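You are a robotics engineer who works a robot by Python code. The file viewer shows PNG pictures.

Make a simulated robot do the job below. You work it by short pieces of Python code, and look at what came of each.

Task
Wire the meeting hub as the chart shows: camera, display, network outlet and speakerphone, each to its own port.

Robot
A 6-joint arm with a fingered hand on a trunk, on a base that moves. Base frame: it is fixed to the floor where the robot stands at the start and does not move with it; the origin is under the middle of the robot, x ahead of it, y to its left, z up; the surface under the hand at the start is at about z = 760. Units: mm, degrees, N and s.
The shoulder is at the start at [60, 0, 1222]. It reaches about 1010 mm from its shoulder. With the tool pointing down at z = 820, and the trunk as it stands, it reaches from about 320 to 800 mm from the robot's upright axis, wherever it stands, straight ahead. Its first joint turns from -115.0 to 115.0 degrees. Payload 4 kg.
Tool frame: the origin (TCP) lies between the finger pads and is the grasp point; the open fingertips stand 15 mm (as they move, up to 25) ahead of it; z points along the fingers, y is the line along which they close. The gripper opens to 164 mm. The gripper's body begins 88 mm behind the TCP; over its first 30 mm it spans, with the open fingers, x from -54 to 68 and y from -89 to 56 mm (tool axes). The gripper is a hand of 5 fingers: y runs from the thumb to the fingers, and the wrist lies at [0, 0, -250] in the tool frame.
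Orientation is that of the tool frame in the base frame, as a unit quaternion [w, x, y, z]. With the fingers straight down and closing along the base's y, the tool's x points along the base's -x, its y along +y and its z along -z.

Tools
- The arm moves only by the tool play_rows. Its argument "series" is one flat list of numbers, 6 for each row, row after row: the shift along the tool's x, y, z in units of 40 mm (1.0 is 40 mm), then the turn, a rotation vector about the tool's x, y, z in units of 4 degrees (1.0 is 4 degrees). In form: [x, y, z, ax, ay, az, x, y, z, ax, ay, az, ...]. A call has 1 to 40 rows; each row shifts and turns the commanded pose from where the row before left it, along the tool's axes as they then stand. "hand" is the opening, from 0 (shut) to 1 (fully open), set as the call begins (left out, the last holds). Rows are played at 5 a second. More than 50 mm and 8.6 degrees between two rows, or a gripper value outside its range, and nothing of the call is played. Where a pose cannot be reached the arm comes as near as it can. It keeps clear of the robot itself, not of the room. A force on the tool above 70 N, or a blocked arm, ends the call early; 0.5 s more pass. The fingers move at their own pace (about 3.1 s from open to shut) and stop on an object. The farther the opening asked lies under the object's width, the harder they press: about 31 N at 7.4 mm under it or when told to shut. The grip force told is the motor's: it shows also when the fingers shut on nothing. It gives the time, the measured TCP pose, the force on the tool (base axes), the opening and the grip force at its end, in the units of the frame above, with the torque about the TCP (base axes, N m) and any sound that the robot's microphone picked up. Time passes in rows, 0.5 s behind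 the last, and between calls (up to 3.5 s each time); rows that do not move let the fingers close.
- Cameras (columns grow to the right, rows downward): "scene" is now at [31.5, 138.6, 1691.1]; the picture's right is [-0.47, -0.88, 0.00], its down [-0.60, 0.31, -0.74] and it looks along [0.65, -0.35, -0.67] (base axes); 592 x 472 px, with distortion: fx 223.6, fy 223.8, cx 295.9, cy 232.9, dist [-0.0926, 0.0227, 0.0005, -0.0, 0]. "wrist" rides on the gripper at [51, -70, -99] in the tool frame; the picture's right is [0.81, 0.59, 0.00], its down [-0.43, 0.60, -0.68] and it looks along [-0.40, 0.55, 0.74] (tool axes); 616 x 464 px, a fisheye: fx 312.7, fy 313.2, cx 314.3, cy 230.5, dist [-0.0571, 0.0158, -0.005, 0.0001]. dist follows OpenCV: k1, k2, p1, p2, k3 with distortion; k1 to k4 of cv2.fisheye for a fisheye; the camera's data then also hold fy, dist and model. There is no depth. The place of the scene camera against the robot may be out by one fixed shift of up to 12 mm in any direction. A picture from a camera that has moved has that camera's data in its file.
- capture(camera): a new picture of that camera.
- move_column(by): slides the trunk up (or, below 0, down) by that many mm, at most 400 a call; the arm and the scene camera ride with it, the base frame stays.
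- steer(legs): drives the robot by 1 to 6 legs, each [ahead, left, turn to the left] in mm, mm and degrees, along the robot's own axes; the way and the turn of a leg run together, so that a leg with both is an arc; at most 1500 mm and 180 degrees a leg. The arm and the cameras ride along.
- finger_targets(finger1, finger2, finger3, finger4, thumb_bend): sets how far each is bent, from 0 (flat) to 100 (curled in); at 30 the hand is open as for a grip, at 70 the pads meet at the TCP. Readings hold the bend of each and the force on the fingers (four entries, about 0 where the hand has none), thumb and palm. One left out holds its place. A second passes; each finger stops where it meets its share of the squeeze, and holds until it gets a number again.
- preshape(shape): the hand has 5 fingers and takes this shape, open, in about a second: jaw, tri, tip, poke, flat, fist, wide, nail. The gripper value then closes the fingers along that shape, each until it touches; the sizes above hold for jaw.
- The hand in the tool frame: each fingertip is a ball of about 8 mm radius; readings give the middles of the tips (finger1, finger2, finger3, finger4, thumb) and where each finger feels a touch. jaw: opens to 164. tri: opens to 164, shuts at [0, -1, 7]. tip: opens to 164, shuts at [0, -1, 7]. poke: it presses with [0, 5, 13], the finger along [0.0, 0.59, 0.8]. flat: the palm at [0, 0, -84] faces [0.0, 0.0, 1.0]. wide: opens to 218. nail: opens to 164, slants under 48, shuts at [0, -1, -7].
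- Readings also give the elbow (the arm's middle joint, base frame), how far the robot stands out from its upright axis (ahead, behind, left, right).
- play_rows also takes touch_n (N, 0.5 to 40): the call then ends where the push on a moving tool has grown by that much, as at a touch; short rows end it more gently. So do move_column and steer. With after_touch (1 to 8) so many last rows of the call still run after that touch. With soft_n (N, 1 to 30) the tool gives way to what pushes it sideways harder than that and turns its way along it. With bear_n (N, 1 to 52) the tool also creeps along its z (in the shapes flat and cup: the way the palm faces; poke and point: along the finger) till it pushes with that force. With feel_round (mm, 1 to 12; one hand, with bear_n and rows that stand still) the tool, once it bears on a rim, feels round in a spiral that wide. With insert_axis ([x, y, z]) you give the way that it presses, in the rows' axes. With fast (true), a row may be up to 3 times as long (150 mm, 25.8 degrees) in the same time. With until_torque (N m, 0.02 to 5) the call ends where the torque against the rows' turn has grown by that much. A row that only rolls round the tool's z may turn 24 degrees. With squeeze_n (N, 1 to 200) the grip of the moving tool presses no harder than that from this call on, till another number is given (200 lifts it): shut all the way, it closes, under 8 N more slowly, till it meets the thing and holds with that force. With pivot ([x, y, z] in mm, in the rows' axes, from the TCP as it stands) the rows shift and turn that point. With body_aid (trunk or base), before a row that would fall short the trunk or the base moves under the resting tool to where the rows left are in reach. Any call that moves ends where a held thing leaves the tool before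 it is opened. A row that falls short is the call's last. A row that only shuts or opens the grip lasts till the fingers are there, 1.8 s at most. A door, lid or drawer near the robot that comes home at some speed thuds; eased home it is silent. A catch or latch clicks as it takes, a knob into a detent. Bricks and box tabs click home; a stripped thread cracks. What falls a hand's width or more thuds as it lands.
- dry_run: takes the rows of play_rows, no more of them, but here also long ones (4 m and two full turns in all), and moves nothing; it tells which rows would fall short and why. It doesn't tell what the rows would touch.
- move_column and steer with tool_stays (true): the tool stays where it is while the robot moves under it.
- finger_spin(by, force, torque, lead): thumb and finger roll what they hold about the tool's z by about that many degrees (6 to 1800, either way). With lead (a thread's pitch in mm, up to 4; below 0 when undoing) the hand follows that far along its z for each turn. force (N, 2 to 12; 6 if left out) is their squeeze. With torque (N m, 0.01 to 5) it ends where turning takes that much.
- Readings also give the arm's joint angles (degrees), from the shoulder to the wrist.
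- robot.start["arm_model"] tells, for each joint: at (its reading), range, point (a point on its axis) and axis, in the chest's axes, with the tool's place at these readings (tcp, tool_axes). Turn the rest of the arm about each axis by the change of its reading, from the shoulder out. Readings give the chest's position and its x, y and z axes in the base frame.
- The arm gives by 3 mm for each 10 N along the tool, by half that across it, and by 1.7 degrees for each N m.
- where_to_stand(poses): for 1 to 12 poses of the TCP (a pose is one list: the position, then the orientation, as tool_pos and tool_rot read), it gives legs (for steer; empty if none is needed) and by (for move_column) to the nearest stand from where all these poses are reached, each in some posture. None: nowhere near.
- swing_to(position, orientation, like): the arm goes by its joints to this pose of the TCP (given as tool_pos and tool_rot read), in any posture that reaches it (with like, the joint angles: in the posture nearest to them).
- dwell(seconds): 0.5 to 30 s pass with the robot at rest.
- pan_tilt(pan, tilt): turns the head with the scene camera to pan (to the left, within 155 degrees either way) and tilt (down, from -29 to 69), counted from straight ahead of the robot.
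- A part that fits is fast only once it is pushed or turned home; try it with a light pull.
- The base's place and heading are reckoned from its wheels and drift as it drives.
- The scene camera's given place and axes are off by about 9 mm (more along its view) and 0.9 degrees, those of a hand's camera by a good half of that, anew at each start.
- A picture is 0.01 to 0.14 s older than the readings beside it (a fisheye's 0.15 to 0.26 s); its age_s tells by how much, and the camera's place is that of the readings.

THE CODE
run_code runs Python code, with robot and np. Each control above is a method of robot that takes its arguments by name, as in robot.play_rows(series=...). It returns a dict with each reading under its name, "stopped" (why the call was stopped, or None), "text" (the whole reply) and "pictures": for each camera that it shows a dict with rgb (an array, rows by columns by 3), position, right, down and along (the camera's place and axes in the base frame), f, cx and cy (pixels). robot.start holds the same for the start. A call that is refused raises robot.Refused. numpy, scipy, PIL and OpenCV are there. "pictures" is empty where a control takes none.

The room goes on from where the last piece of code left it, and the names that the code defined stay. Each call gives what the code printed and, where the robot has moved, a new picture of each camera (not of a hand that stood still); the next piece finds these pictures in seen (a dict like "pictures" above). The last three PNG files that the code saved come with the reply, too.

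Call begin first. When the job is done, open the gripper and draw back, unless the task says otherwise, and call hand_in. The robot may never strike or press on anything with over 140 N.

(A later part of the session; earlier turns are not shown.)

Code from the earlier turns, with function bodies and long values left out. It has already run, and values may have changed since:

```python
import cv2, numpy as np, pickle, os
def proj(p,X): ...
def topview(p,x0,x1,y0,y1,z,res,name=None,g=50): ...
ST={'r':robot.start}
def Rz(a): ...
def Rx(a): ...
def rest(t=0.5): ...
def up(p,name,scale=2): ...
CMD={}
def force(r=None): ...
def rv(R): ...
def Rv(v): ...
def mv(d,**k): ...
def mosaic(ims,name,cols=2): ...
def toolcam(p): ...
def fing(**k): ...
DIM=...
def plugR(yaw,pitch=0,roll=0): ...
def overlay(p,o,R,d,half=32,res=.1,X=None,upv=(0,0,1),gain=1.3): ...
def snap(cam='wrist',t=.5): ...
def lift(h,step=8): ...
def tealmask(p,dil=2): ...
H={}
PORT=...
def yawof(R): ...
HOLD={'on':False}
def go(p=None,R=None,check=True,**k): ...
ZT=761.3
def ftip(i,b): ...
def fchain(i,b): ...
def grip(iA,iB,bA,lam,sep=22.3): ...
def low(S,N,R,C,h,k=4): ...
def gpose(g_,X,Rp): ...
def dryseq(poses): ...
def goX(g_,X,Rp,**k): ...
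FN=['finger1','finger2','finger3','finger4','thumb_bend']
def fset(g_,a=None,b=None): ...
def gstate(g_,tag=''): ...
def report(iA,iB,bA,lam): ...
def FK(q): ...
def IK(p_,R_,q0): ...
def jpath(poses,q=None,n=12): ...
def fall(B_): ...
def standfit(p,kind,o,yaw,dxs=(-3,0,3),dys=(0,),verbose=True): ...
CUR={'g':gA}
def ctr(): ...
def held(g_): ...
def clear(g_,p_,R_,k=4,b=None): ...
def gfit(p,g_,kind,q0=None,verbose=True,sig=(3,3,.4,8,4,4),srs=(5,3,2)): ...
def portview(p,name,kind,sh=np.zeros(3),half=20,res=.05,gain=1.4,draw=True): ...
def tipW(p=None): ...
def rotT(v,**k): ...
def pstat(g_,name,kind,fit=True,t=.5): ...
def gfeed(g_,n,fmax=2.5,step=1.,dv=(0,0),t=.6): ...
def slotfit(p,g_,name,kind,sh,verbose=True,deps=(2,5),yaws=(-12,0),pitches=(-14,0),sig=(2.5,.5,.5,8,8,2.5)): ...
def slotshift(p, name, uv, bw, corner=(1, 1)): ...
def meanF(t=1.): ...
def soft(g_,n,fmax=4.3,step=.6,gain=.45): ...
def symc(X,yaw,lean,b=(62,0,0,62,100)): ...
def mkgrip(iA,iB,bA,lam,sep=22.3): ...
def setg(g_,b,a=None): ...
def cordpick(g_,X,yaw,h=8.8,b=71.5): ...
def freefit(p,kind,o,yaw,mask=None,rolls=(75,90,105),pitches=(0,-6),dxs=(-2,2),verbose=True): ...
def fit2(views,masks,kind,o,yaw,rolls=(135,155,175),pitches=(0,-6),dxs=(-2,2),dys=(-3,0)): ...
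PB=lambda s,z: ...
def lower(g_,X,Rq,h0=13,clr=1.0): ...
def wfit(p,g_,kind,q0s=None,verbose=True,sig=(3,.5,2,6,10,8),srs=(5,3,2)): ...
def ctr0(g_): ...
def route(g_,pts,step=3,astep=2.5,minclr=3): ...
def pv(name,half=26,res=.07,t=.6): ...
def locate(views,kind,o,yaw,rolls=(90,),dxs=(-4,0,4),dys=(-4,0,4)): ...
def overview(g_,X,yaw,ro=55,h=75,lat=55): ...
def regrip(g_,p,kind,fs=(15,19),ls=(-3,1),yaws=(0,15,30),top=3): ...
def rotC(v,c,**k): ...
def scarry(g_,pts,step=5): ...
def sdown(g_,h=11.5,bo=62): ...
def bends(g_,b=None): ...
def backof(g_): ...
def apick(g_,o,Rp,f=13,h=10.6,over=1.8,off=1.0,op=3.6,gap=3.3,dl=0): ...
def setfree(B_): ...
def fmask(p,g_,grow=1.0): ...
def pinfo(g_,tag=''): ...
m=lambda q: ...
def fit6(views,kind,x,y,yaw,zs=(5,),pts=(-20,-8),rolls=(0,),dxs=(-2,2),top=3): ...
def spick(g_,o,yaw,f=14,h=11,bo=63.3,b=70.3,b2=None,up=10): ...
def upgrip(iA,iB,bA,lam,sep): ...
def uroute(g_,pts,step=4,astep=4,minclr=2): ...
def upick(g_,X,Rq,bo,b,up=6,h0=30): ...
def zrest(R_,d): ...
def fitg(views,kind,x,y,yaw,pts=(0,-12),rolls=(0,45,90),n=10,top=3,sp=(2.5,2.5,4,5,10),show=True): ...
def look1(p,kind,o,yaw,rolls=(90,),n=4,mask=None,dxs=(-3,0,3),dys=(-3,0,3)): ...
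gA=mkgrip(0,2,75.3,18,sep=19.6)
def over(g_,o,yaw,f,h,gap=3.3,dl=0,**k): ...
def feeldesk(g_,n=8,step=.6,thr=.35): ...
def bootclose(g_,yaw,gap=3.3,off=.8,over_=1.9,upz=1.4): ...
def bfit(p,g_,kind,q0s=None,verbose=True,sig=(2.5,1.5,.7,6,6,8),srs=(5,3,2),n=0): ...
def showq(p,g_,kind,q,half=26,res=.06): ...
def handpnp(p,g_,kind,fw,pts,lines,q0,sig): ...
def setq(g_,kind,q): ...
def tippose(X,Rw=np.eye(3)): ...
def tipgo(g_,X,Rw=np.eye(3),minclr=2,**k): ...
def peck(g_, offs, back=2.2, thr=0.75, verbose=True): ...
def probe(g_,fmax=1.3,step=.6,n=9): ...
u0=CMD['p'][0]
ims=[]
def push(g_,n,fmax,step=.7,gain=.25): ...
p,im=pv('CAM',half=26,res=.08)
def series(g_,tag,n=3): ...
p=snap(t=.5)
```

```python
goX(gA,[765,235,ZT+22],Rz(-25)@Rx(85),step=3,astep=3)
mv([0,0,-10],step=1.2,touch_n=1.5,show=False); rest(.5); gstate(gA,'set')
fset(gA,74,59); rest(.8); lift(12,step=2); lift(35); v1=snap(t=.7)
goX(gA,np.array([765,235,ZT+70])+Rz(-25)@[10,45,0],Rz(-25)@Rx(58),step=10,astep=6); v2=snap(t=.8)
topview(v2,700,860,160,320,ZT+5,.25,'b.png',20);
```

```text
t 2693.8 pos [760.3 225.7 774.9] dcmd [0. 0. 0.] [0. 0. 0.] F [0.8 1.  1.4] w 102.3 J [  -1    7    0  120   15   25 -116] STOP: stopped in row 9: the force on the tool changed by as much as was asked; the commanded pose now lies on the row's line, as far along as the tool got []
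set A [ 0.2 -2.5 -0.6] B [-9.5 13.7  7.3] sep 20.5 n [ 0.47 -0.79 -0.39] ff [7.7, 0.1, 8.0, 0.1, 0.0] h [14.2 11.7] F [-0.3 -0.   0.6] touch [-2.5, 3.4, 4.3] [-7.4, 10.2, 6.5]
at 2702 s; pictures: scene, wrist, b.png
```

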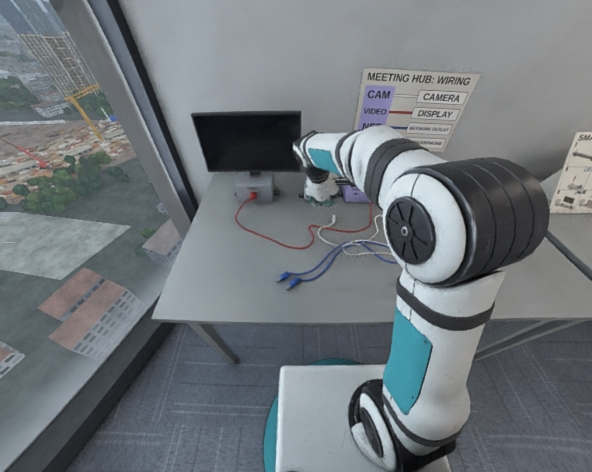

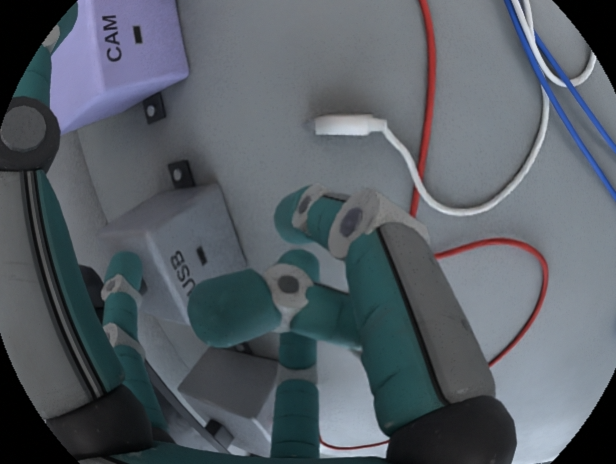

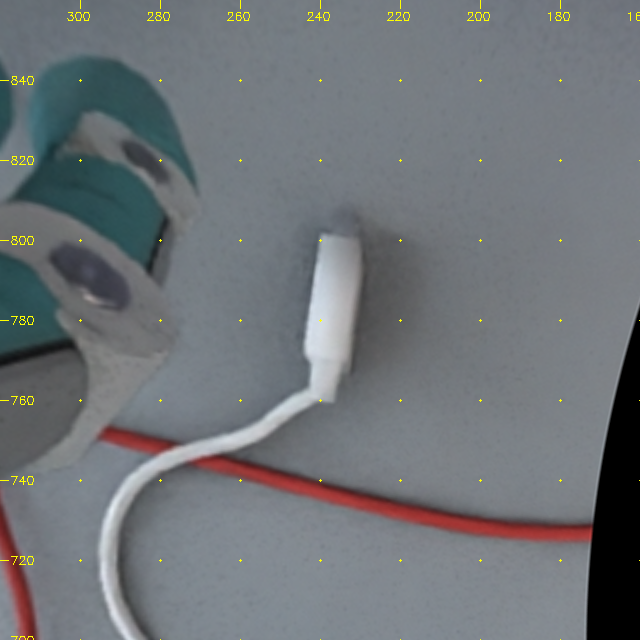

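```python
o,Rp=fitg([v1,v2],'white',800,235,-5,pts=(0,),rolls=(70,90,105),n=6); yw=yawof(Rp)
for pair in ((4,1),(4,2)):
  for lam in (20,28):
    g_=mkgrip(pair[0],pair[1],75.3,lam); X=o+Rz(yw)@[-14,0,0]; X[2]=ZT+11
    print(pair,lam,g_['side'],clear(g_,*gpose(g_,X,Rz(yw)@Rx(90*g_['side'])),k=3)); jpath([gpose(g_,X+[0,0,60],Rz(yw)@Rx(90*g_['side']))])
```

```text
2356 86 [795.  234.1  -7.4  -4.3  90.8   1. ]
2356 86 [795.1 234.1  -7.4  -4.3  90.8   1. ]
2328 86 [795.2 234.1  -7.4  -4.2  90.8   1. ]
(4, 1) 20 1 [(3.0, 'desk', 'f2.tip'), (19.5, 'cambase', 'f3.tip'), (36.1, 'camhead', 'f3.tip')]
[  4.   8.   0. 112.  30.  38. -74.]  J7 -82.0 -73.0 min|J6| 38.0 J4max 112.0
(4, 1) 28 1 [(2.2, 'desk', 'f5.2'), (24.3, 'cambase', 'f3.tip'), (34.5, 'camhead', 'f3.tip')]
[  4.   5.   0. 118.  37.  29. -84.]  J7 -84.0 -76.0 min|J6| 29.0 J4max 118.0
(4, 2) 20 -1 [(3.0, 'desk', 'f3.tip'), (11.9, 'cambase', 'f1.tip'), (28.6, 'hub', 'f2.tip')]
[-18.  14.   0. 103. -36.  53. 102.]  J7 -69.0 102.0 min|J6| 50.0 J4max 104.0
(4, 2) 28 -1 [(2.2, 'desk', 'f5.2'), (13.6, 'cambase', 'f1.tip'), (34.9, 'hub', 'f2.tip')]
[-19.  12.   0. 109. -45.  48. 112.]  J7 -69.0 112.0 min|J6| 42.0 J4max 110.0
at 2702 s; pictures: a.png
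```

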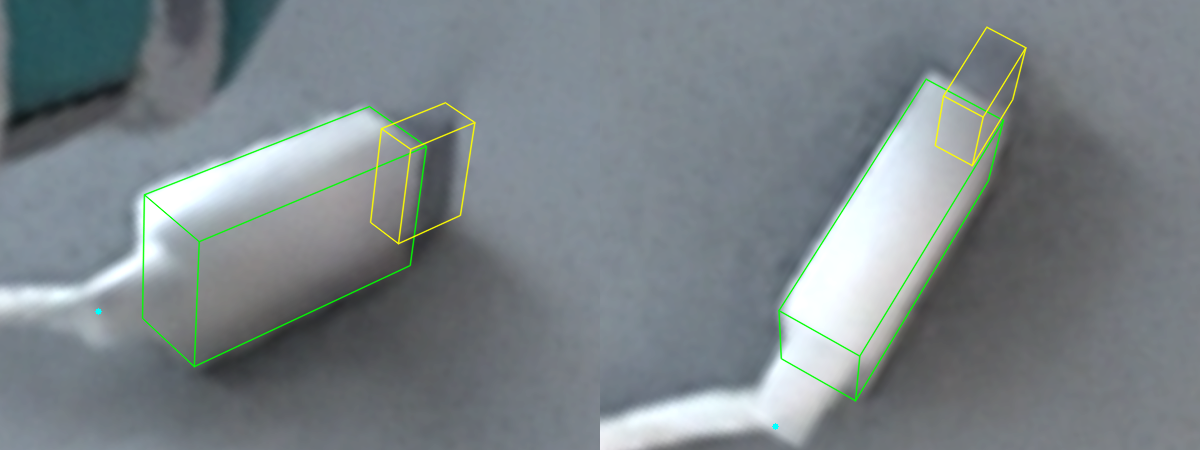

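```python
for pair in ((2,4),(1,4)):
  for lam in (15,20,28):
    g_=mkgrip(pair[0],pair[1],75.3,lam); X=o+Rz(yw)@[-14,0,0]; X[2]=ZT+11
    print(pair,lam,g_['side'],clear(g_,*gpose(g_,X,Rz(yw)@Rx(90*g_['side'])),k=2))
    for nm in ('CAM','camera','NET','AUDIO'): print('     ',nm,clear(g_,*gpose(g_,PORT[nm]+[-14,0,0],Rx(0)),k=3))
  jpath([gpose(g_,X+[0,0,60],Rz(yw)@Rx(90*g_['side'])),gpose(g_,PORT['CAM']+[-30,0,0],Rx(0))])
```

```text
(2, 4) 15 1 [(3.0, 'desk', 'f5.tip'), (18.9, 'cambase', 'f1.tip')]
      CAM [(-14.9, 'cambase', 'cam'), (-1.1, 'desk', 'cam'), (5.5, 'hub', 'f5.tip')]
      camera [(-12.4, 'screen', 'f2.1'), (-11.9, 'camhead', 'f2.1'), (-1.1, 'desk', 'cam')]
      NET [(-41.7, 'hub', 'f1.1'), (-1.1, 'desk', 'cam'), (31.1, 'wall', 'f1.tip')]
      AUDIO [(-41.9, 'hub', 'f1.1'), (-1.1, 'desk', 'cam'), (31.3, 'wall', 'f1.tip')]
(2, 4) 20 1 [(3.0, 'desk', 'f5.tip'), (19.5, 'cambase', 'f1.tip')]
      CAM [(-4.0, 'cambase', 'cam'), (-1.1, 'desk', 'cam'), (5.5, 'hub', 'f5.tip')]
      camera [(-10.2, 'camhead', 'f2.2'), (-9.1, 'screen', 'f2.1'), (-1.1, 'desk', 'cam')]
      NET [(-45.3, 'hub', 'f1.1'), (-1.1, 'desk', 'cam'), (36.2, 'wall', 'f1.tip')]
      AUDIO [(-45.3, 'hub', 'f1.1'), (-1.1, 'desk', 'cam'), (36.4, 'wall', 'f1.tip')]
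(2, 4) 28 1 [(2.2, 'desk', 'f3.2'), (24.3, 'cambase', 'f1.tip')]
      CAM [(-1.1, 'desk', 'cam'), (5.5, 'hub', 'f5.tip'), (11.6, 'cambase', 'f1.1')]
      camera [(-10.0, 'camhead', 'f2.2'), (-9.6, 'screen', 'f2.1'), (-1.1, 'desk', 'cam')]
      NET [(-49.5, 'hub', 'f1.1'), (-1.1, 'desk', 'cam'), (45.5, 'wall', 'f1.tip')]
      AUDIO [(-49.5, 'hub', 'f1.1'), (-1.1, 'desk', 'cam'), (45.7, 'wall', 'f1.tip')]
[   4.    5.    0.  118.   37.   29. -300.]  J7 -300.0 -92.0 min|J6| 16.0 J4max 122.0
[ -17.   31.    0.  103.  -87.   65. -229.]  J7 -288.0 -229.0 min|J6| 28.0 J4max 116.0
(1, 4) 15 -1 [(3.0, 'desk', 'f5.tip'), (11.4, 'cambase', 'f3.tip')]
      CAM [(-41.4, 'hub', 'f4.1'), (-3.0, 'desk', 'cam'), (30.8, 'wall', 'f4.tip')]
      camera [(-12.8, 'camhead', 'f3.1'), (-3.0, 'desk', 'cam'), (5.5, 'cambase', 'f5.tip')]
      NET [(-20.7, 'hub', 'f4.2'), (-3.0, 'desk', 'cam'), (31.0, 'spk', 'wrist')]
      AUDIO [(-3.0, 'desk', 'cam'), (4.6, 'spk', 'body'), (6.0, 'hub', 'f5.tip')]
(1, 4) 20 -1 [(3.0, 'desk', 'f5.tip'), (11.9, 'cambase', 'f3.tip')]
      CAM [(-45.3, 'hub', 'f4.1'), (-3.0, 'desk', 'cam'), (35.9, 'wall', 'f4.tip')]
      camera [(-12.8, 'camhead', 'f3.1'), (-3.0, 'desk', 'cam'), (5.5, 'cambase', 'f5.tip')]
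      NET [(-18.6, 'hub', 'f4.2'), (-3.0, 'desk', 'cam'), (36.2, 'wall', 'f4.tip')]
      AUDIO [(-3.0, 'desk', 'cam'), (6.0, 'hub', 'f5.tip'), (13.8, 'spk', 'body')]
(1, 4) 28 -1 [(2.2, 'desk', 'f2.2'), (13.6, 'cambase', 'f3.tip')]
      CAM [(-49.5, 'hub', 'f4.1'), (-3.0, 'desk', 'cam'), (45.2, 'wall', 'f4.tip')]
      camera [(-10.2, 'camhead', 'f3.2'), (-3.0, 'desk', 'cam'), (5.5, 'cambase', 'f5.tip')]
      NET [(-16.3, 'hub', 'f4.tip'), (-3.0, 'desk', 'cam'), (45.5, 'wall', 'f4.tip')]
      AUDIO [(-3.0, 'desk', 'cam'), (6.0, 'hub', 'f5.tip'), (15.1, 'spk', 'f4.1')]
[-19.  12.   0. 109. -45.  48. -32.]  J7 -79.0 -32.0 min|J6| 48.0 J4max 109.0
[  25.   35.    0.   95.   80.   72. -129.]  J7 -129.0 -38.0 min|J6| 31.0 J4max 110.0
at 2702 s; pictures: none, as the robot has not moved
```

```python
def spin_to(p1,R1,J7,hsafe=ZT+130):
    # go upright over the place, roll the wrist to about J7 by steps, then take the pose
    p0,R0=CMD['p'].copy(),CMD['R'].copy()
    def upr(R_):
        z=R_[:,2]; ax=np.cross(z,[0,0,-1.]); s=np.linalg.norm(ax); return Rv(ax/max(s,1e-9)*np.degrees(np.arctan2(s,-z[2])))@R_
    go(np.array([p0[0],p0[1],max(p0[2],hsafe)]),R0,step=15,show=False)
    pm=np.array([min(p1[0],740),p1[1],hsafe]); go(pm,upr(R0),step=15,astep=6,show=False)
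    Rt=upr(R1); d=rv(CMD['R'].T@Rt)[2]; j=ST['r']['joint angles'][6]
    go(pm,CMD['R']@Rz(3),show=False); sg=np.sign(ST['r']['joint angles'][6]-j); j=ST['r']['joint angles'][6]; d-=3
    d=min((d-360,d,d+360),key=lambda a:abs(j+sg*a-J7)); n=int(abs(d)//80)+1; print('J7',j,'->',j+sg*d)
    for i in range(n): go(pm,CMD['R']@Rz(d/n),astep=8,show=False)
    go(np.array([p1[0],p1[1],max(p1[2],hsafe-20)]),R1,step=15,astep=6,show=False); go(p1,R1,step=10,show=False); print(ST['r']['joint angles'])
gV=mkgrip(2,4,75.8,28); print(gV['n'],gV['bB'],bends(gV))
lift(40); fall([0,0,30,30,30]); rest(4.5); setg(gV,gV['bB']-3.6)
Xv=np.array([o[0]-25,o[1]+10,ZT+60]); spin_to(*gpose(gV,Xv,Rz(yw)@Rx(90)),60); v3=snap(t=.8)
o3,R3=look1(v3,'white',o,yw,dxs=(-2,2),dys=(-2,2)); mosaic([overlay(v3,o3,R3,DIM['white'],30,.08)],'a.png',1)
```

```text
[ 0.04  0.93 -0.37] 63.34999999999924 [0, 0, 75.8, 100, np.float64(63.34999999999924)]
[[109.8, -35.7, -10.0], [69.2, 95.1, -11.2], [0.5, -1.3, 0.2], [19.6, 7.3, -47.0], [-0.1, -31.0, 7.0]] [0.1, 0.0, 0.1, 0.0, 0.0, 0.1]
J7 -104.0 -> 96.87479024507317
[4.3, 3.9, 0.0, 121.1, 46.0, 28.4, 52.2]
[(1096, 38, [795.4, 233.0, -7.9, 90.1, 0.1]), (1096, 38, [795.4, 233.1, -7.9, 90.2, 0.1]), (1096, 38, [795.4, 233.1, -7.9, 90.1, 0.0])]
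at 2732 s; pictures: scene, wrist, a.png
```

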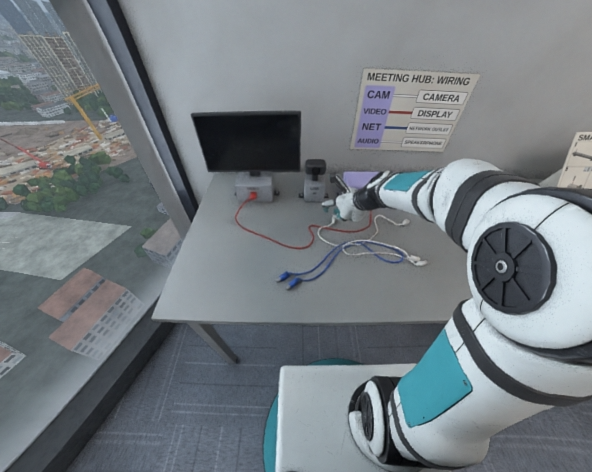

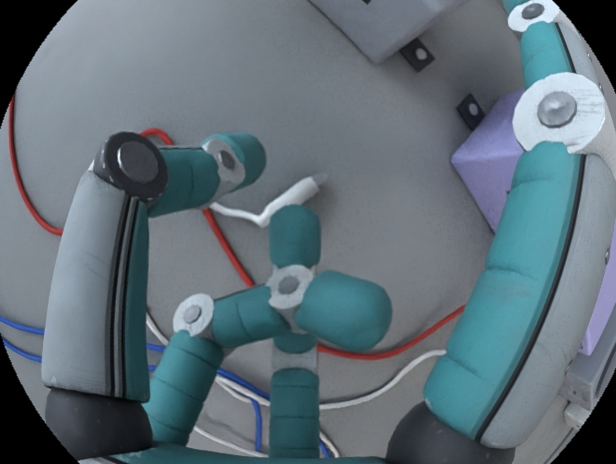

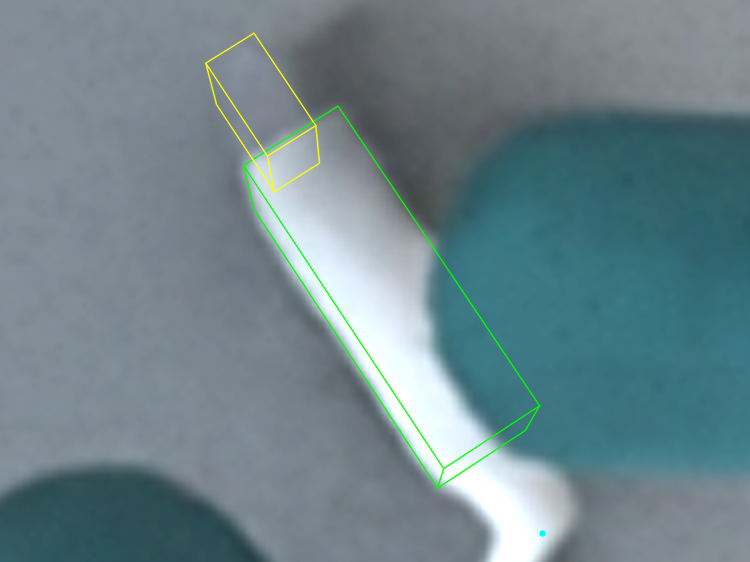

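```python
o=(o+o3)/2; yw=-7.7
apick(gV,o,plugR(yw,0,90),f=15,h=12.2,over=4.0); p=snap(t=.5)
```

```text
[(1.9, 'desk', 'f3.2'), (28.8, 'cambase', 'f1.tip'), (36.7, 'camhead', 'f1.tip')]
err [-0.9 -0.6  0.1]
down A [ 0.5 -1.3  0.2] B [ -0.1 -31.    7. ] sep 30.5 n [ 0.02  0.97 -0.22] ff [0.0, 0.1, 0.0, 0.1, 0.0] h [11.2 15.5] F [ 0.   0.  -0.6] touch None None
near A [ 0.5 -1.3  0.2] B [  0.  -26.7   6.8] sep 26.2 n [ 0.02  0.97 -0.25] ff [0.1, 0.1, 0.0, 0.1, 0.0] h [ 9.4 12.5] F [-0.2 -0.3  0. ] touch None None
shut A [-0.4  3.6  1.2] B [ -0.2 -14.7   5.5] sep 18.8 n [-0.01  0.97 -0.23] ff [0.1, 0.1, 14.8, 0.1, 13.6] h [ 9.2 12. ] F [ 0.9 -0.7  3.5] touch [-0.8, 0.1, 4.6] [-0.1, -10.4, 5.8]
lift A [-1.4  3.9  1. ] B [ -0.2 -14.7   5.5] sep 19.2 n [-0.06  0.97 -0.23] ff [0.1, 0.0, 13.3, 0.0, 13.1] h [11.6 14.9] F [-0.5 -0.1  0.2] touch [-0.5, -1.4, 3.3] [-0.2, -9.1, 6.5]
lift A [-1.4  3.9  1. ] B [ -0.2 -14.7   5.5] sep 19.2 n [-0.06  0.97 -0.23] ff [0.1, 0.0, 13.2, 0.0, 13.2] h [15.2 18.5] F [-0.1 -0.   0.2] touch [-1.4, -1.5, 4.3] [-0.4, -10.1, 6.3]
at 2747 s; pictures: scene, wrist
```

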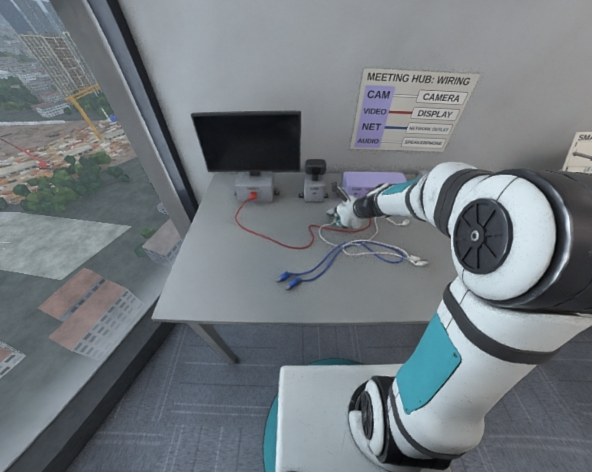

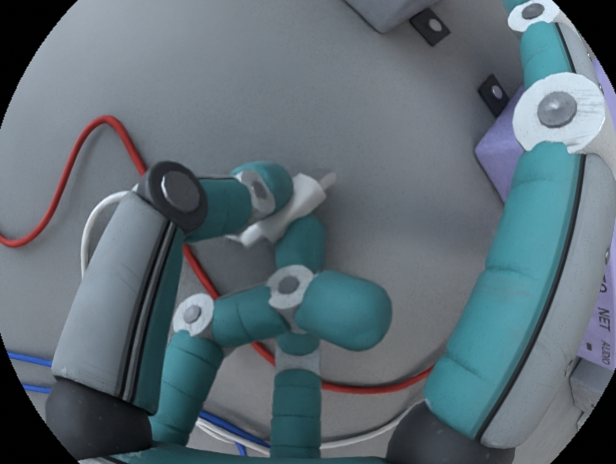

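```python
HOLD['on']=True
def fmask(p,g_,grow=1.0):
    m=tealmask(p,1).astype(np.uint8); tc=toolcam(p); t=np.array(p['read']['fingertips']); B_=list(p['read']['bend'])
    for i in [i for i in (0,4) if B_[i]>40]+[i for i in (1,2,3) if B_[i]>85]:
        Q=fchain(i,B_[i]); Q=Q+np.outer([0,.4,.8,1],t[i]-Q[-1]); rad=[13,12,10,7.5]
        for k in range(3):
            for f in np.linspace(0,1,8):
                X=Q[k]*(1-f)+Q[k+1]*f; uv=proj(tc,X[None])[0]; r_=(rad[k]*(1-f)+rad[k+1]*f+grow)*313/np.linalg.norm(X-tc['position'])
                if np.isfinite(uv).all() and abs(uv).max()<2000: cv2.circle(m,(int(uv[0]),int(uv[1])),int(r_),1,-1)
    return m.astype(bool)
im=bfit(p,gV,'white',[[f,-3,0,y,0,r] for f in (13,17) for y in (-5,5) for r in (-8,0,8)],sig=(3,3,1,6,6,8),n=8); mosaic([im],'a.png',1); pinfo(gV)
print('tool z in plug frame',H['R'].T@[0,0,1], 'tilt',np.degrees(np.arcsin(H['R'][2,2])))
print(clear(gV,*tippose(PORT['CAM']+[9,0,0]),k=5,b=[0,0,73.5,100,67]))
```

```text
[(738, 31, [16.6, -2.2, -0.1, -2.2, 2.1, 21.7]), (738, 31, [16.6, -2.2, -0.1, -2.2, 2.0, 21.6]), (738, 31, [16.6, -2.2, -0.1, -2.1, 2.1, 21.7])] world ypr [ -5.5   2.2 112.1]
 pusher [-26.   55.9  11.7] A [-17.    4.2   9.5] B [-16.3   0.2  -9.3] bend [  8.   0.  73. 100.  66.] ff [0.0, 0.0, 13.2, 0.1, 13.1, 0.0] F [-0.1 -0.1  0.1]
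tool z in plug frame [ 0.56 -0.83 -0.04] tilt -2.356824541811682
[(-49.5, 'desk', 'cam'), (6.7, 'hub', 'f5.tip'), (9.6, 'cambase', 'f1.0'), (18.9, 'camhead', 'f2.1'), (34.4, 'neck', 'f1.1')]
at 2747 s; pictures: a.png
```

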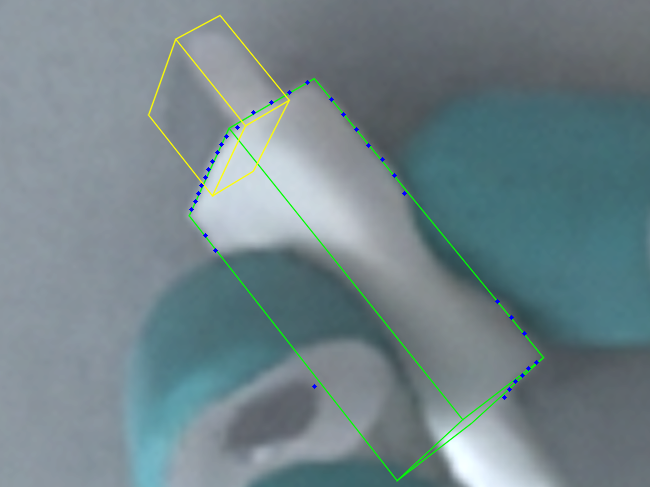

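```python
HOLD['on']=False
mv([-6,0,0],step=2,show=False); mv([0,0,-7],step=1.2,touch_n=1.5,show=False); rest(.5); gstate(gV,'set')
fset(gV,None,59); rest(.8); mv([0,-1.5,0],step=1,show=False); lift(12,step=2); lift(35); v1=snap(t=.8)
gW=mkgrip(4,1,68.3,20); print(gW['n'],gW['bB'],gW['side'],bends(gW))
lift(30); fall([30,30,0,30,30]); rest(4.5); setg(gW,69,63.5)
Xv=np.array([o[0]-30,o[1]+10,ZT+60]); spin_to(*gpose(gW,Xv,Rz(yw)@Rx(90)),-70); v3=snap(t=.8)
o,Rp=fitg([v1,v3],'white',o[0]-6,o[1],yw,pts=(0,),rolls=(70,90,110),n=8)
```

```text
t 2749.4 pos [771.6 222.5 772.3] dcmd [0. 0. 0.] [0. 0. 0.] F [-0.3  0.2  0.4] w 98.2 J [  6   9   0 123  57  25  40] STOP: stopped in row 6: the force on the tool changed by as much as was asked; the commanded pose now lies on the row's line, as far along as the tool got []
set A [-1.4  3.9  1. ] B [ -0.2 -14.7   5.5] sep 19.2 n [-0.06  0.97 -0.23] ff [0.0, 0.0, 13.5, 0.1, 13.1] h [ 8.2 11.5] F [-0.1 -0.4  0.1] touch [-1.7, -0.7, 4.0] [0.5, -9.9, 6.5]
[-0.31 -0.95  0.  ] 68.34999999999896 1 [100, np.float64(68.34999999999896), 0, 0, 68.3]
[[-19.9, 6.5, -47.5], [6.0, 8.3, 7.3], [-67.5, 94.3, -10.0], [-110.5, -36.5, -10.9], [-0.3, -21.3, 7.1]] [0.0, 0.1, 0.0, 0.0, 0.0, 0.0]
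J7 102.3 -> -58.38645224004368
[-8.0, 8.8, 0.0, 107.0, -7.2, 45.1, -52.3]
1939 76 [792.6 241.6  -0.1  -4.1  90.7   0.5]
480 19 [794.1 237.    0.5  -5.6 111.3   0.4]
241 10 [792.1 240.1  -0.4  -3.3  90.5   1.1]
at 2784 s; pictures: scene, wrist, a.png
```

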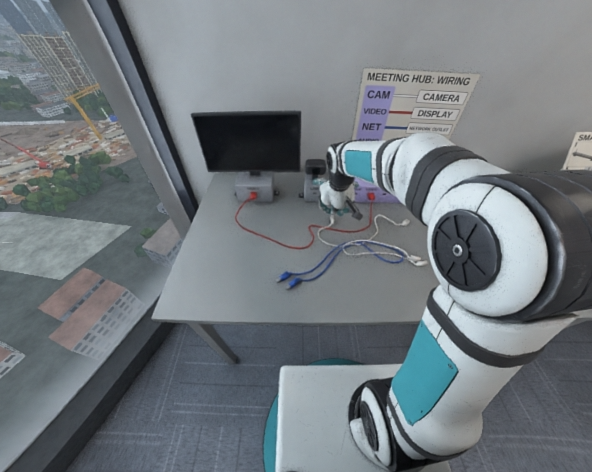

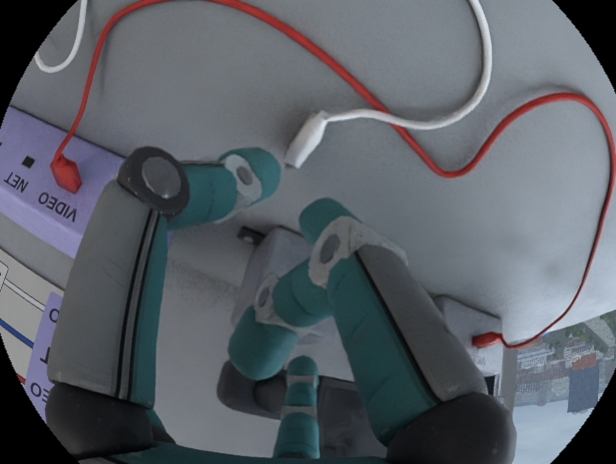

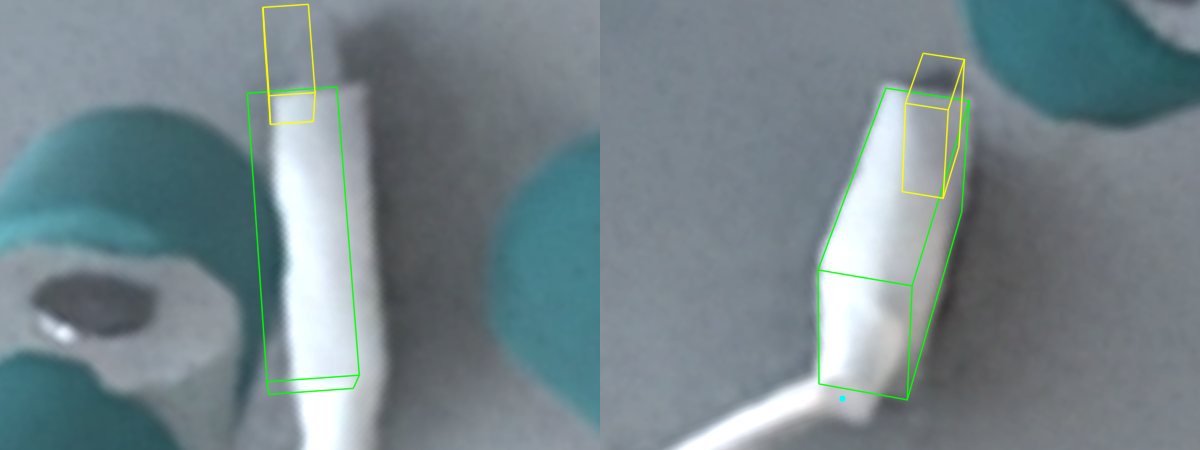

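```python
def tpick(g_,o,yaw,f=15,h=11.3,bS=69,bT=73.3,op=4.8,gap=3.,off=.8,dl=0,up=2):
    s=g_['side']; nW=(Rz(yaw)@Rx(90*s))[:,2]; Rq=Rz(yaw)@Rx((90-dl)*s); CUR['g']=g_
    inn=(ftip(g_['iB'],bS)-ftip(g_['iB'],g_['bB']))@g_['n']
    X=np.array([o[0],o[1],ZT])+Rz(yaw)@[-f,0,0]-nW*(inn+gap)
    c=clear(g_,*gpose(g_,X+[0,0,h],Rq),k=3); print(c); assert all(k[0]>(-1 if k[1]=='desk' else 5) for k in c)
    fset(g_,g_['bA']-op,bS); goX(g_,X+[0,0,34],Rq,step=8,astep=4); hs=[]
    for z in (34,30,26):
        mv([0,0,-4],step=2,show=False); rest(.5); hs.append(ctr0(g_)-X-[0,0,z-4])
    err=np.mean(hs,0); print('err',err.round(1))
    mv(np.array([0,0,h-22])-err*.8,step=1.5,touch_n=3,show=False); rest(.5); gstate(g_,'down')
    if max(ST['r']['finger forces'][:5])>.6 or force()[2]>1.: mv([0,0,1.5],step=1,show=False); rest(.5); gstate(g_,'up')
    mv(nW*(gap-off),step=1,show=False); fset(g_,g_['bA']-2.2,None); gstate(g_,'near')
    fset(g_,bT,None); gstate(g_,'shut'); g_.pop('q',None)
    for i in range(up):
        mv([0,0,4],step=1,show=False); rest(.6); gstate(g_,'lift')
yw=yawof(Rp); tpick(gW,o,yw); p=snap(t=.5)
```

```text
[(3.3, 'desk', 'f5.tip'), (11.7, 'cambase', 'f3.tip'), (11.7, 'hub', 'f4.tip')]
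err [-0.2 -0.7  0.6]
down A [ -0.3 -21.3   7.1] B [6.  8.3 7.3] sep 30.3 n [-0.21 -0.98 -0.01] ff [0.1, 0.0, 0.1, 0.1, 0.1] h [9.2 9.9] F [ 0.4 -0.1 -0.2] touch None None
near A [  0.2 -15.9   6.6] B [6.  8.3 7.3] sep 24.9 n [-0.23 -0.97 -0.03] ff [0.1, 0.0, 0.0, 0.0, 0.1] h [10.3 10.2] F [ 0.1 -0.  -0.2] touch None None
shut A [0.1 0.  1.6] B [ 9.5 16.3  9.9] sep 20.6 n [-0.46 -0.79 -0.4 ] ff [0.1, 9.7, 0.0, 0.0, 7.7] h [18.2  9. ] F [-0.3 -0.3  1.1] touch [3.7, 2.8, 6.4] [8.2, 12.1, 10.1]
lift A [-0.5 -1.2 -1.4] B [10.7 13.5  9.1] sep 21.3 n [-0.53 -0.69 -0.49] ff [0.0, 7.0, 0.0, 0.0, 7.0] h [24.2 12.1] F [-0.5 -0.1  0.1] touch [3.6, 1.5, 3.7] [7.8, 9.3, 7.1]
lift A [ 0.1 -0.5 -1. ] B [12.1 12.   9.3] sep 20.2 n [-0.6  -0.62 -0.51] ff [0.1, 7.2, 0.1, 0.0, 7.1] h [26.5 14.1] F [ 0.  -0.2  0.2] touch [2.9, 1.4, 3.1] [7.6, 9.1, 6.8]
at 2799 s; pictures: scene, wrist
```

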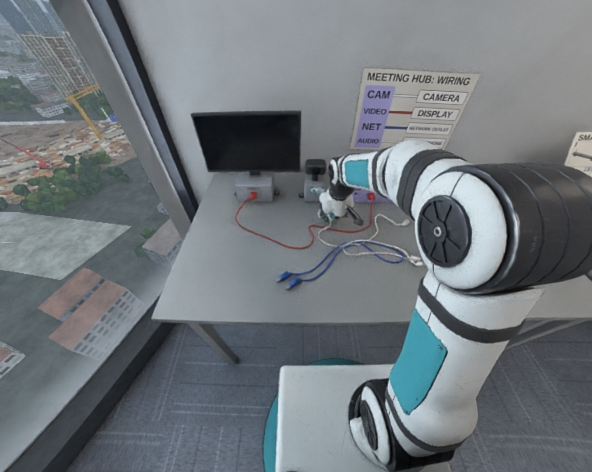

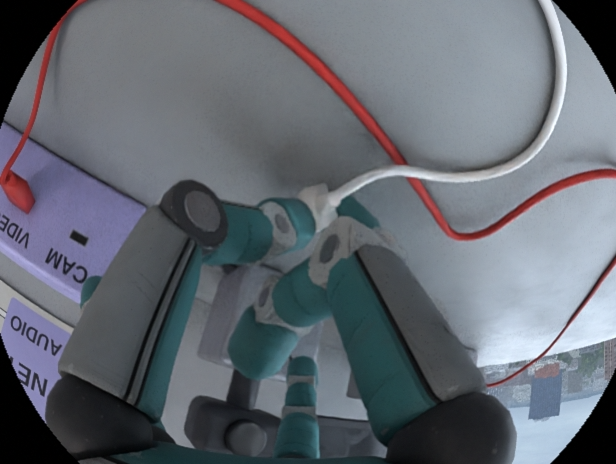

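```python
mv([-8,0,0],step=2,show=False); mv([0,0,-6],step=1.2,touch_n=1.5,show=False); rest(.5); gstate(gW,'set')
fset(gW,63.5,None); rest(.6); fset(gW,None,65); mv([0,1.,0],step=1,show=False); lift(12,step=2); lift(35); v1=snap(t=.8); lift(40)
fall([100,30,0,0,30]); rest(2)
for B_ in ([100,100,30,0,30],[100,100,30,100,30],[100,100,70,100,64],[100,100,70,100,72]):
    fall(B_); rest(4.5 if 30 in B_ else 2.5); print(B_,ST['r']['bend'],ST['r']['finger forces'],ST['r']['fingertips'])
p=snap()
```

```text
set A [ 0.  -0.5 -2.6] B [12.1 12.   9.3] sep 21.1 n [-0.57 -0.59 -0.56] ff [0.1, 7.0, 0.1, 0.1, 7.1] h [24.2 10.3] F [0.  0.2 0. ] touch [3.5, 3.1, 2.8] [8.2, 9.0, 4.9]
[100, 100, 30, 0, 30] [100.0, 91.0, 29.0, 3.0, 31.0] [0.0, 0.0, 0.2, 0.1, 0.0, 0.0] [[-22.1, 7.4, -53.3], [-9.9, -13.8, -29.9], [-52.7, 73.2, 5.9], [-110.5, -36.5, -10.9], [-0.4, -93.5, 5.7]]
[100, 100, 30, 100, 30] [100.0, 92.0, 29.0, 80.0, 31.0] [0.0, 0.0, 0.0, 0.0, 0.0, 0.1] [[-22.2, 7.5, -56.8], [-10.0, -13.9, -33.5], [-52.7, 73.2, 5.9], [4.0, 0.3, -12.7], [-0.4, -93.5, 5.7]]
[100, 100, 70, 100, 64] [100.0, 93.0, 70.0, 81.0, 65.0] [0.0, 0.1, 0.0, 0.0, 0.1, 0.0] [[-21.1, 7.2, -57.2], [-10.5, -14.5, -33.9], [-5.6, 7.6, 7.3], [5.7, 0.6, -12.7], [-0.3, -18.1, 4.7]]
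[100, 100, 70, 100, 72] [100.0, 93.0, 69.0, 81.0, 71.0] [0.0, 0.0, 0.0, 0.0, 0.0, 0.0] [[-22.4, 8.8, -57.1], [-10.5, -13.9, -34.7], [-4.5, 8.4, 7.1], [7.2, 1.0, -12.5], [-0.1, -4.9, 3.9]]
at 2833 s; pictures: scene, wrist
```

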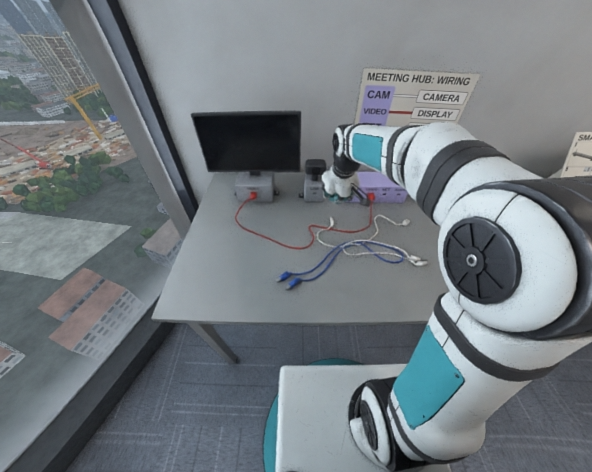

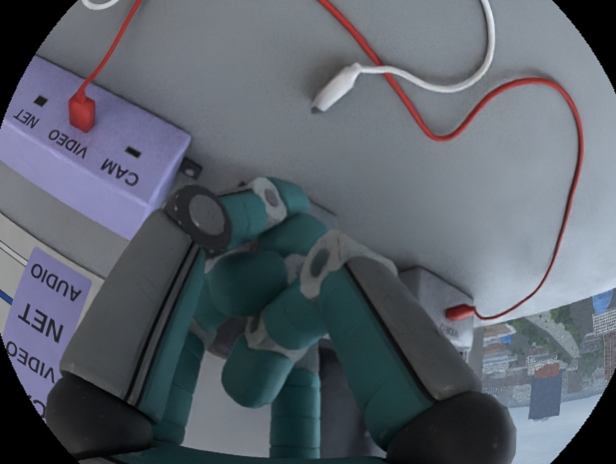

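```python
_bends_old=bends
def bends(g_,b=None):
    if 'B5' in g_:
        B_=list(g_['B5'])
        if b is not None: B_[g_['iB']]=b
        return B_
    return _bends_old(g_,b)
def tgrip(iB,lam,tilt=0,B5=None,bA=68.3,sep=22.3):
    g_=mkgrip(4,iB,bA,lam,sep); g_['B5']=B5 or ([0,92,g_['bB'],100,bA] if iB==2 else [100,g_['bB'],92,0,bA])
    g_['M']=g_['M']@Rx(-tilt*g_['side']); return g_
for lam in (20,28,35):
  for tilt in (15,20):
    g_=tgrip(2,lam,tilt,B5=[0,92,67.4,100,70.6]); g_['C']=g_['C']+g_['n']*-2+[0,0,1]
    print(lam,tilt,g_['side'],round(g_['M'][2,2],2))
    for nm in ('camera','CAM','NET','AUDIO','speaker'): print('     ',nm,clear(g_,*gpose(g_,PORT[nm]+[-16,0,0],Rx(0)),k=3))
gX=tgrip(2,28); v2=snap(); o,Rp=fitg([v2],'white',785,241,0,pts=(0,),rolls=(60,90),n=8); yw=yawof(Rp)
X=o+Rz(yw)@[-16,0,0]; X[2]=ZT+11.3; print(clear(gX,*gpose(gX,X,Rz(yw)@Rx(-90)),k=3))
```

```text
20 15 -1 -0.24
      camera [(-4.3, 'camhead', 'f1.2'), (3.1, 'desk', 'f3.1'), (3.5, 'hub', 'body')]
      CAM [(-9.1, 'hub', 'f2.1'), (3.1, 'desk', 'f3.1'), (43.6, 'wall', 'f1.tip')]
      NET [(-8.8, 'hub', 'f2.1'), (3.1, 'desk', 'f3.1'), (25.3, 'spk', 'wrist')]
      AUDIO [(3.1, 'desk', 'f3.1'), (4.6, 'spk', 'body'), (7.3, 'hub', 'f5.tip')]
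      speaker [(-1.6, 'spk', 'f2.1'), (3.1, 'desk', 'f3.1'), (23.4, 'lan', 'wrist')]
20 20 -1 -0.32
      camera [(-9.1, 'camhead', 'f1.2'), (5.6, 'hub', 'body'), (6.8, 'cambase', 'f5.tip')]
      CAM [(-9.1, 'hub', 'f2.1'), (7.7, 'desk', 'f3.1'), (43.6, 'wall', 'f1.tip')]
      NET [(-8.8, 'hub', 'f2.1'), (7.7, 'desk', 'f3.1'), (28.0, 'spk', 'wrist')]
      AUDIO [(4.8, 'spk', 'body'), (7.3, 'hub', 'f5.tip'), (7.7, 'desk', 'f3.1')]
      speaker [(-1.7, 'spk', 'f2.1'), (7.7, 'desk', 'f3.1'), (26.2, 'lan', 'wrist')]
28 15 -1 -0.23
      camera [(-4.8, 'camhead', 'f1.tip'), (2.1, 'desk', 'f3.1'), (7.1, 'cambase', 'f5.tip')]
      CAM [(-0.9, 'hub', 'f2.1'), (2.1, 'desk', 'f3.1'), (51.6, 'wall', 'f1.tip')]
      NET [(-0.6, 'hub', 'f2.1'), (2.1, 'desk', 'f3.1'), (47.4, 'spk', 'body')]
      AUDIO [(2.1, 'desk', 'f3.1'), (7.6, 'hub', 'f5.tip'), (15.4, 'spk', 'f2.0')]
      speaker [(2.1, 'desk', 'f3.1'), (5.2, 'spk', 'f2.1'), (36.8, 'lan', 'body')]
28 20 -1 -0.3
      camera [(-7.4, 'camhead', 'f1.2'), (6.3, 'desk', 'f3.1'), (7.1, 'cambase', 'f5.tip')]
      CAM [(-0.9, 'hub', 'f2.1'), (6.3, 'desk', 'f3.1'), (51.6, 'wall', 'f1.tip')]
      NET [(-0.6, 'hub', 'f2.1'), (6.3, 'desk', 'f3.1'), (49.9, 'spk', 'body')]
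      AUDIO [(6.3, 'desk', 'f3.1'), (7.6, 'hub', 'f5.tip'), (15.7, 'spk', 'f2.0')]
      speaker [(5.2, 'spk', 'f2.1'), (6.3, 'desk', 'f3.1'), (38.9, 'lan', 'body')]
35 15 -1 -0.21
      camera [(1.0, 'desk', 'f3.1'), (3.8, 'camhead', 'f1.tip'), (7.4, 'cambase', 'f5.tip')]
      CAM [(1.0, 'desk', 'f3.1'), (6.4, 'hub', 'f2.1'), (59.8, 'wall', 'f1.tip')]
      NET [(1.0, 'desk', 'f3.1'), (6.7, 'hub', 'f2.1'), (60.1, 'wall', 'f1.tip')]
      AUDIO [(1.0, 'desk', 'f3.1'), (7.9, 'hub', 'f5.tip'), (26.6, 'spk', 'f2.0')]
      speaker [(1.0, 'desk', 'f3.1'), (7.4, 'spk', 'f5.tip'), (52.3, 'lan', 'body')]
35 20 -1 -0.28
      camera [(-4.0, 'camhead', 'f1.tip'), (4.9, 'desk', 'f3.1'), (7.4, 'cambase', 'f5.tip')]
      CAM [(4.9, 'desk', 'f3.1'), (6.4, 'hub', 'f2.1'), (59.8, 'wall', 'f1.tip')]
      NET [(4.9, 'desk', 'f3.1'), (6.7, 'hub', 'f2.1'), (60.1, 'wall', 'f1.tip')]
      AUDIO [(4.9, 'desk', 'f3.1'), (7.9, 'hub', 'f5.tip'), (26.8, 'spk', 'f2.0')]
      speaker [(4.9, 'desk', 'f3.1'), (7.4, 'spk', 'f5.tip'), (54.0, 'lan', 'body')]
1480 52 [784.2 243.1  -1.7  -5.   94.1  -0. ]
1467 51 [784.3 243.2  -1.6  -4.9  94.2  -0.1]
1467 51 [784.3 243.2  -1.6  -4.9  94.2  -0.1]
[(3.3, 'desk', 'f5.tip'), (26.9, 'cambase', 'f1.tip'), (48.4, 'neck', 'f1.tip')]
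at 2833 s; pictures: scene, wrist, a.png
```

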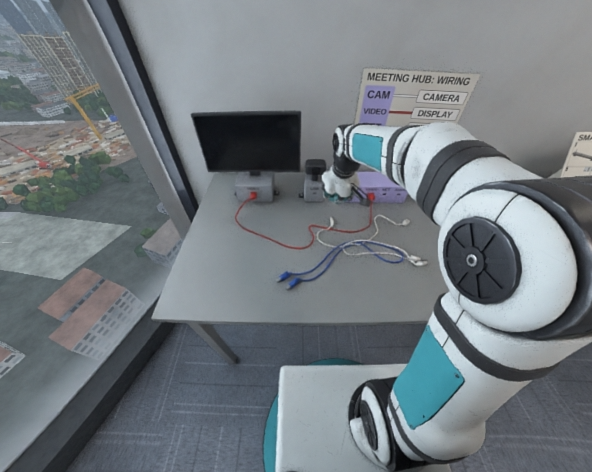

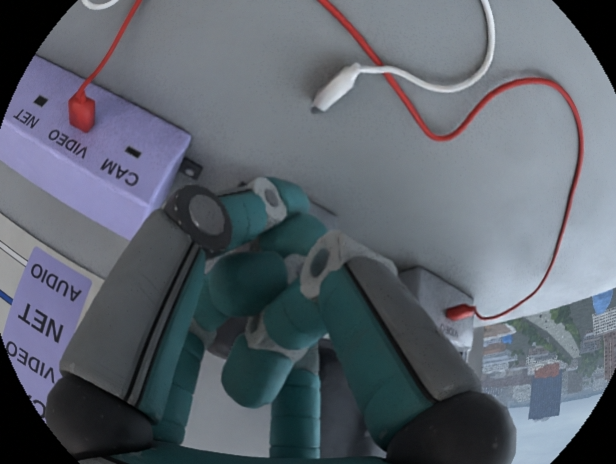

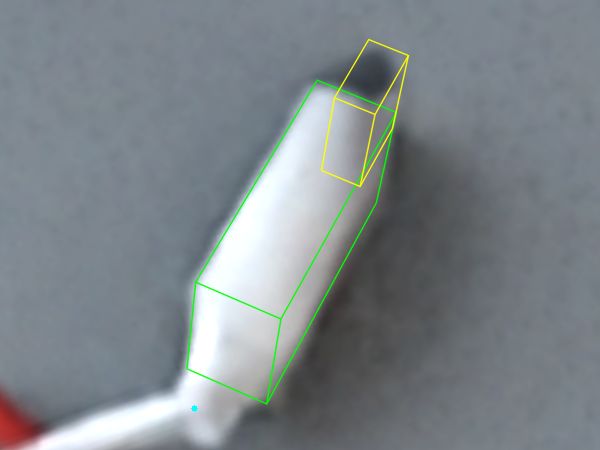

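```python
g_=tgrip(2,40,20,B5=[0,92,67.4,100,70.6]); g_['C']=g_['C']+g_['n']*-2+[0,0,1]
for nm in ('camera','CAM'): print(nm,clear(g_,*gpose(g_,PORT[nm]+[-17,0,0],Rx(0)),k=4))
gX=tgrip(2,40)
def shape5(B_):
    cur=ST['r']['bend']; order=sorted([i for i in range(5) if B_[i]>85],key=lambda i:-B_[i])
    if not all(cur[i]>85 for i in order) or any(cur[i]>75 and B_[i]<=85 for i in range(5)):
        fall([min(c,30) if c<=75 else c for c in cur]); rest(2)
        for i in sorted([i for i in range(5) if cur[i]>75],key=lambda i:cur[i]): fing(**{FN[i]:30.}); rest(2.5)
        for i in order: fing(**{FN[i]:float(B_[i])}); rest(4.5)
    fall(B_); rest(2.5); print(ST['r']['bend'],ST['r']['fingertips'])
shape5([0,90,70,100,63.5]); CUR['g']=gX
Xv=np.array([o[0]-15,o[1]-5,ZT+55]); spin_to(*gpose(gX,Xv,Rz(yw)@Rx(-90)),120); v3=snap(t=.8)
jpath([gpose(g_,[790,280,ZT+60],Rx(-45)),gpose(g_,PORT['camera']+[-17,0,0],Rx(0))])
o3,R3=look1(v3,'white',o,yw,dxs=(-2,2),dys=(-3,0,3)); mosaic([overlay(v3,o3,R3,DIM['white'],30,.08)],'a.png',1)
```

```text
camera [(1.5, 'camhead', 'f1.tip'), (3.7, 'desk', 'f3.1'), (8.6, 'cambase', 'f5.tip'), (30.1, 'neck', 'f5.tip')]
CAM [(3.7, 'desk', 'f3.1'), (8.6, 'hub', 'f5.tip'), (67.4, 'wall', 'f1.tip'), (116.6, 'cambase', 'f5.tip')]
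[1.0, 87.0, 70.0, 100.0, 64.0] [[112.0, -36.5, -10.1], [-7.9, -11.6, -21.9], [-4.9, 5.5, 7.4], [19.6, 6.6, -47.8], [-0.8, -20.1, 4.9]]
J7 -63.7 -> 78.71888411708461
[-7.7, 0.6, 0.0, 124.6, -20.5, 16.0, 98.8]
[ -1.   4.   0. 122.  61.  21.  30.]  J7 30.0 93.0 min|J6| 14.0 J4max 124.0
[  9.  29.   0. 110. 105.  57.  10.]  J7 9.0 24.0 min|J6| 24.0 J4max 121.0
[(69, 3, [782.2, 242.3, 3.0, 90.1, 0.0]), (50, 3, [782.1, 241.1, 0.2, 89.0, -0.0]), (48, 2, [786.2, 242.8, -0.8, 90.5, 0.0])]
at 2874 s; pictures: scene, wrist, a.png
```

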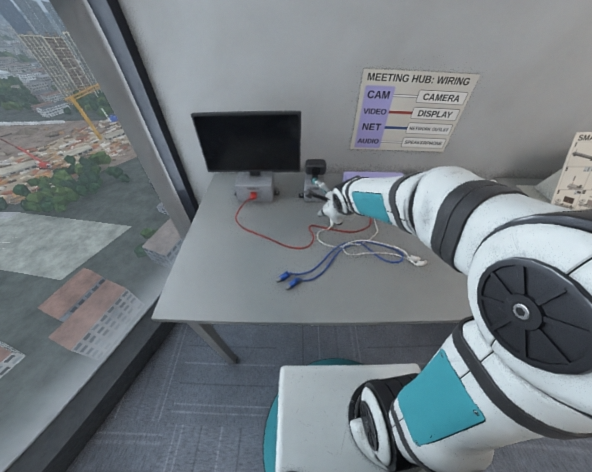

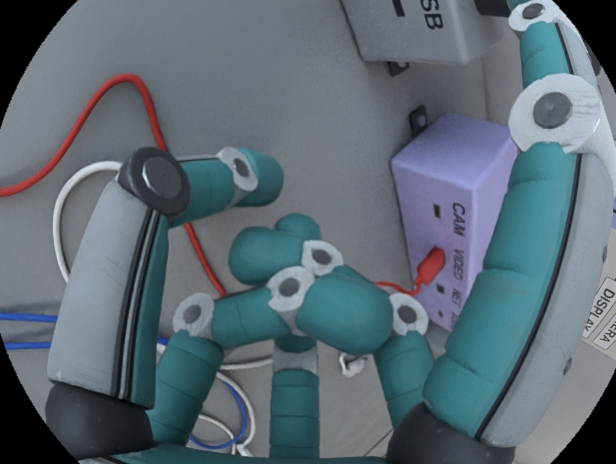

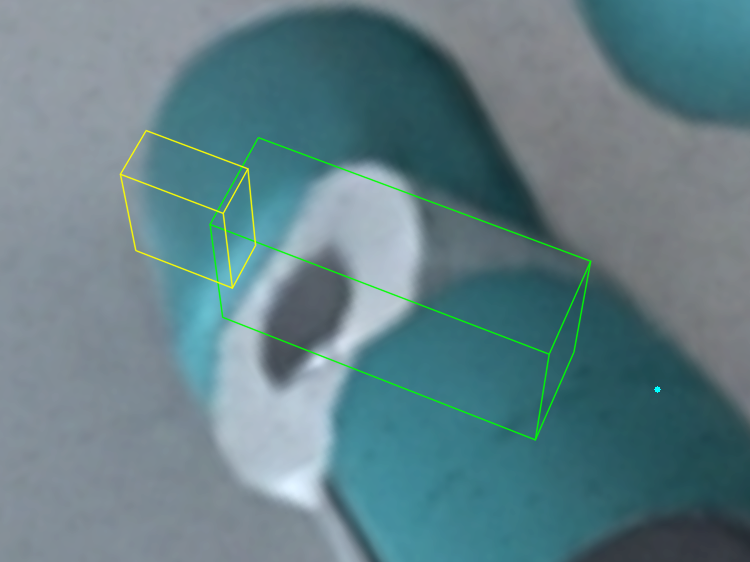

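```python
fing(finger2=95.); rest(1)
goX(gX,np.array([o[0]-42,o[1]+12,ZT+45]),Rz(yw)@Rx(-90),step=6); v3=snap(t=.8); print(ST['r']['bend'],ST['r']['fingertips'])
o3,R3=look1(v3,'white',o,yw,dxs=(-2,2),dys=(-3,0,3)); mosaic([overlay(v3,o3,R3,DIM['white'],30,.08)],'a.png',1)
```

```text
[1.0, 89.0, 70.0, 100.0, 64.0] [[112.0, -36.5, -10.1], [-8.1, -12.2, -25.9], [-4.9, 5.5, 7.4], [20.7, 6.2, -50.1], [-0.8, -20.1, 4.9]]
[(1130, 39, [783.6, 242.4, 1.5, 91.5, -0.1]), (1130, 39, [783.7, 242.4, 1.5, 91.5, -0.2]), (1130, 39, [783.6, 242.4, 1.4, 91.6, -0.1])]
at 2878 s; pictures: scene, wrist, a.png
```

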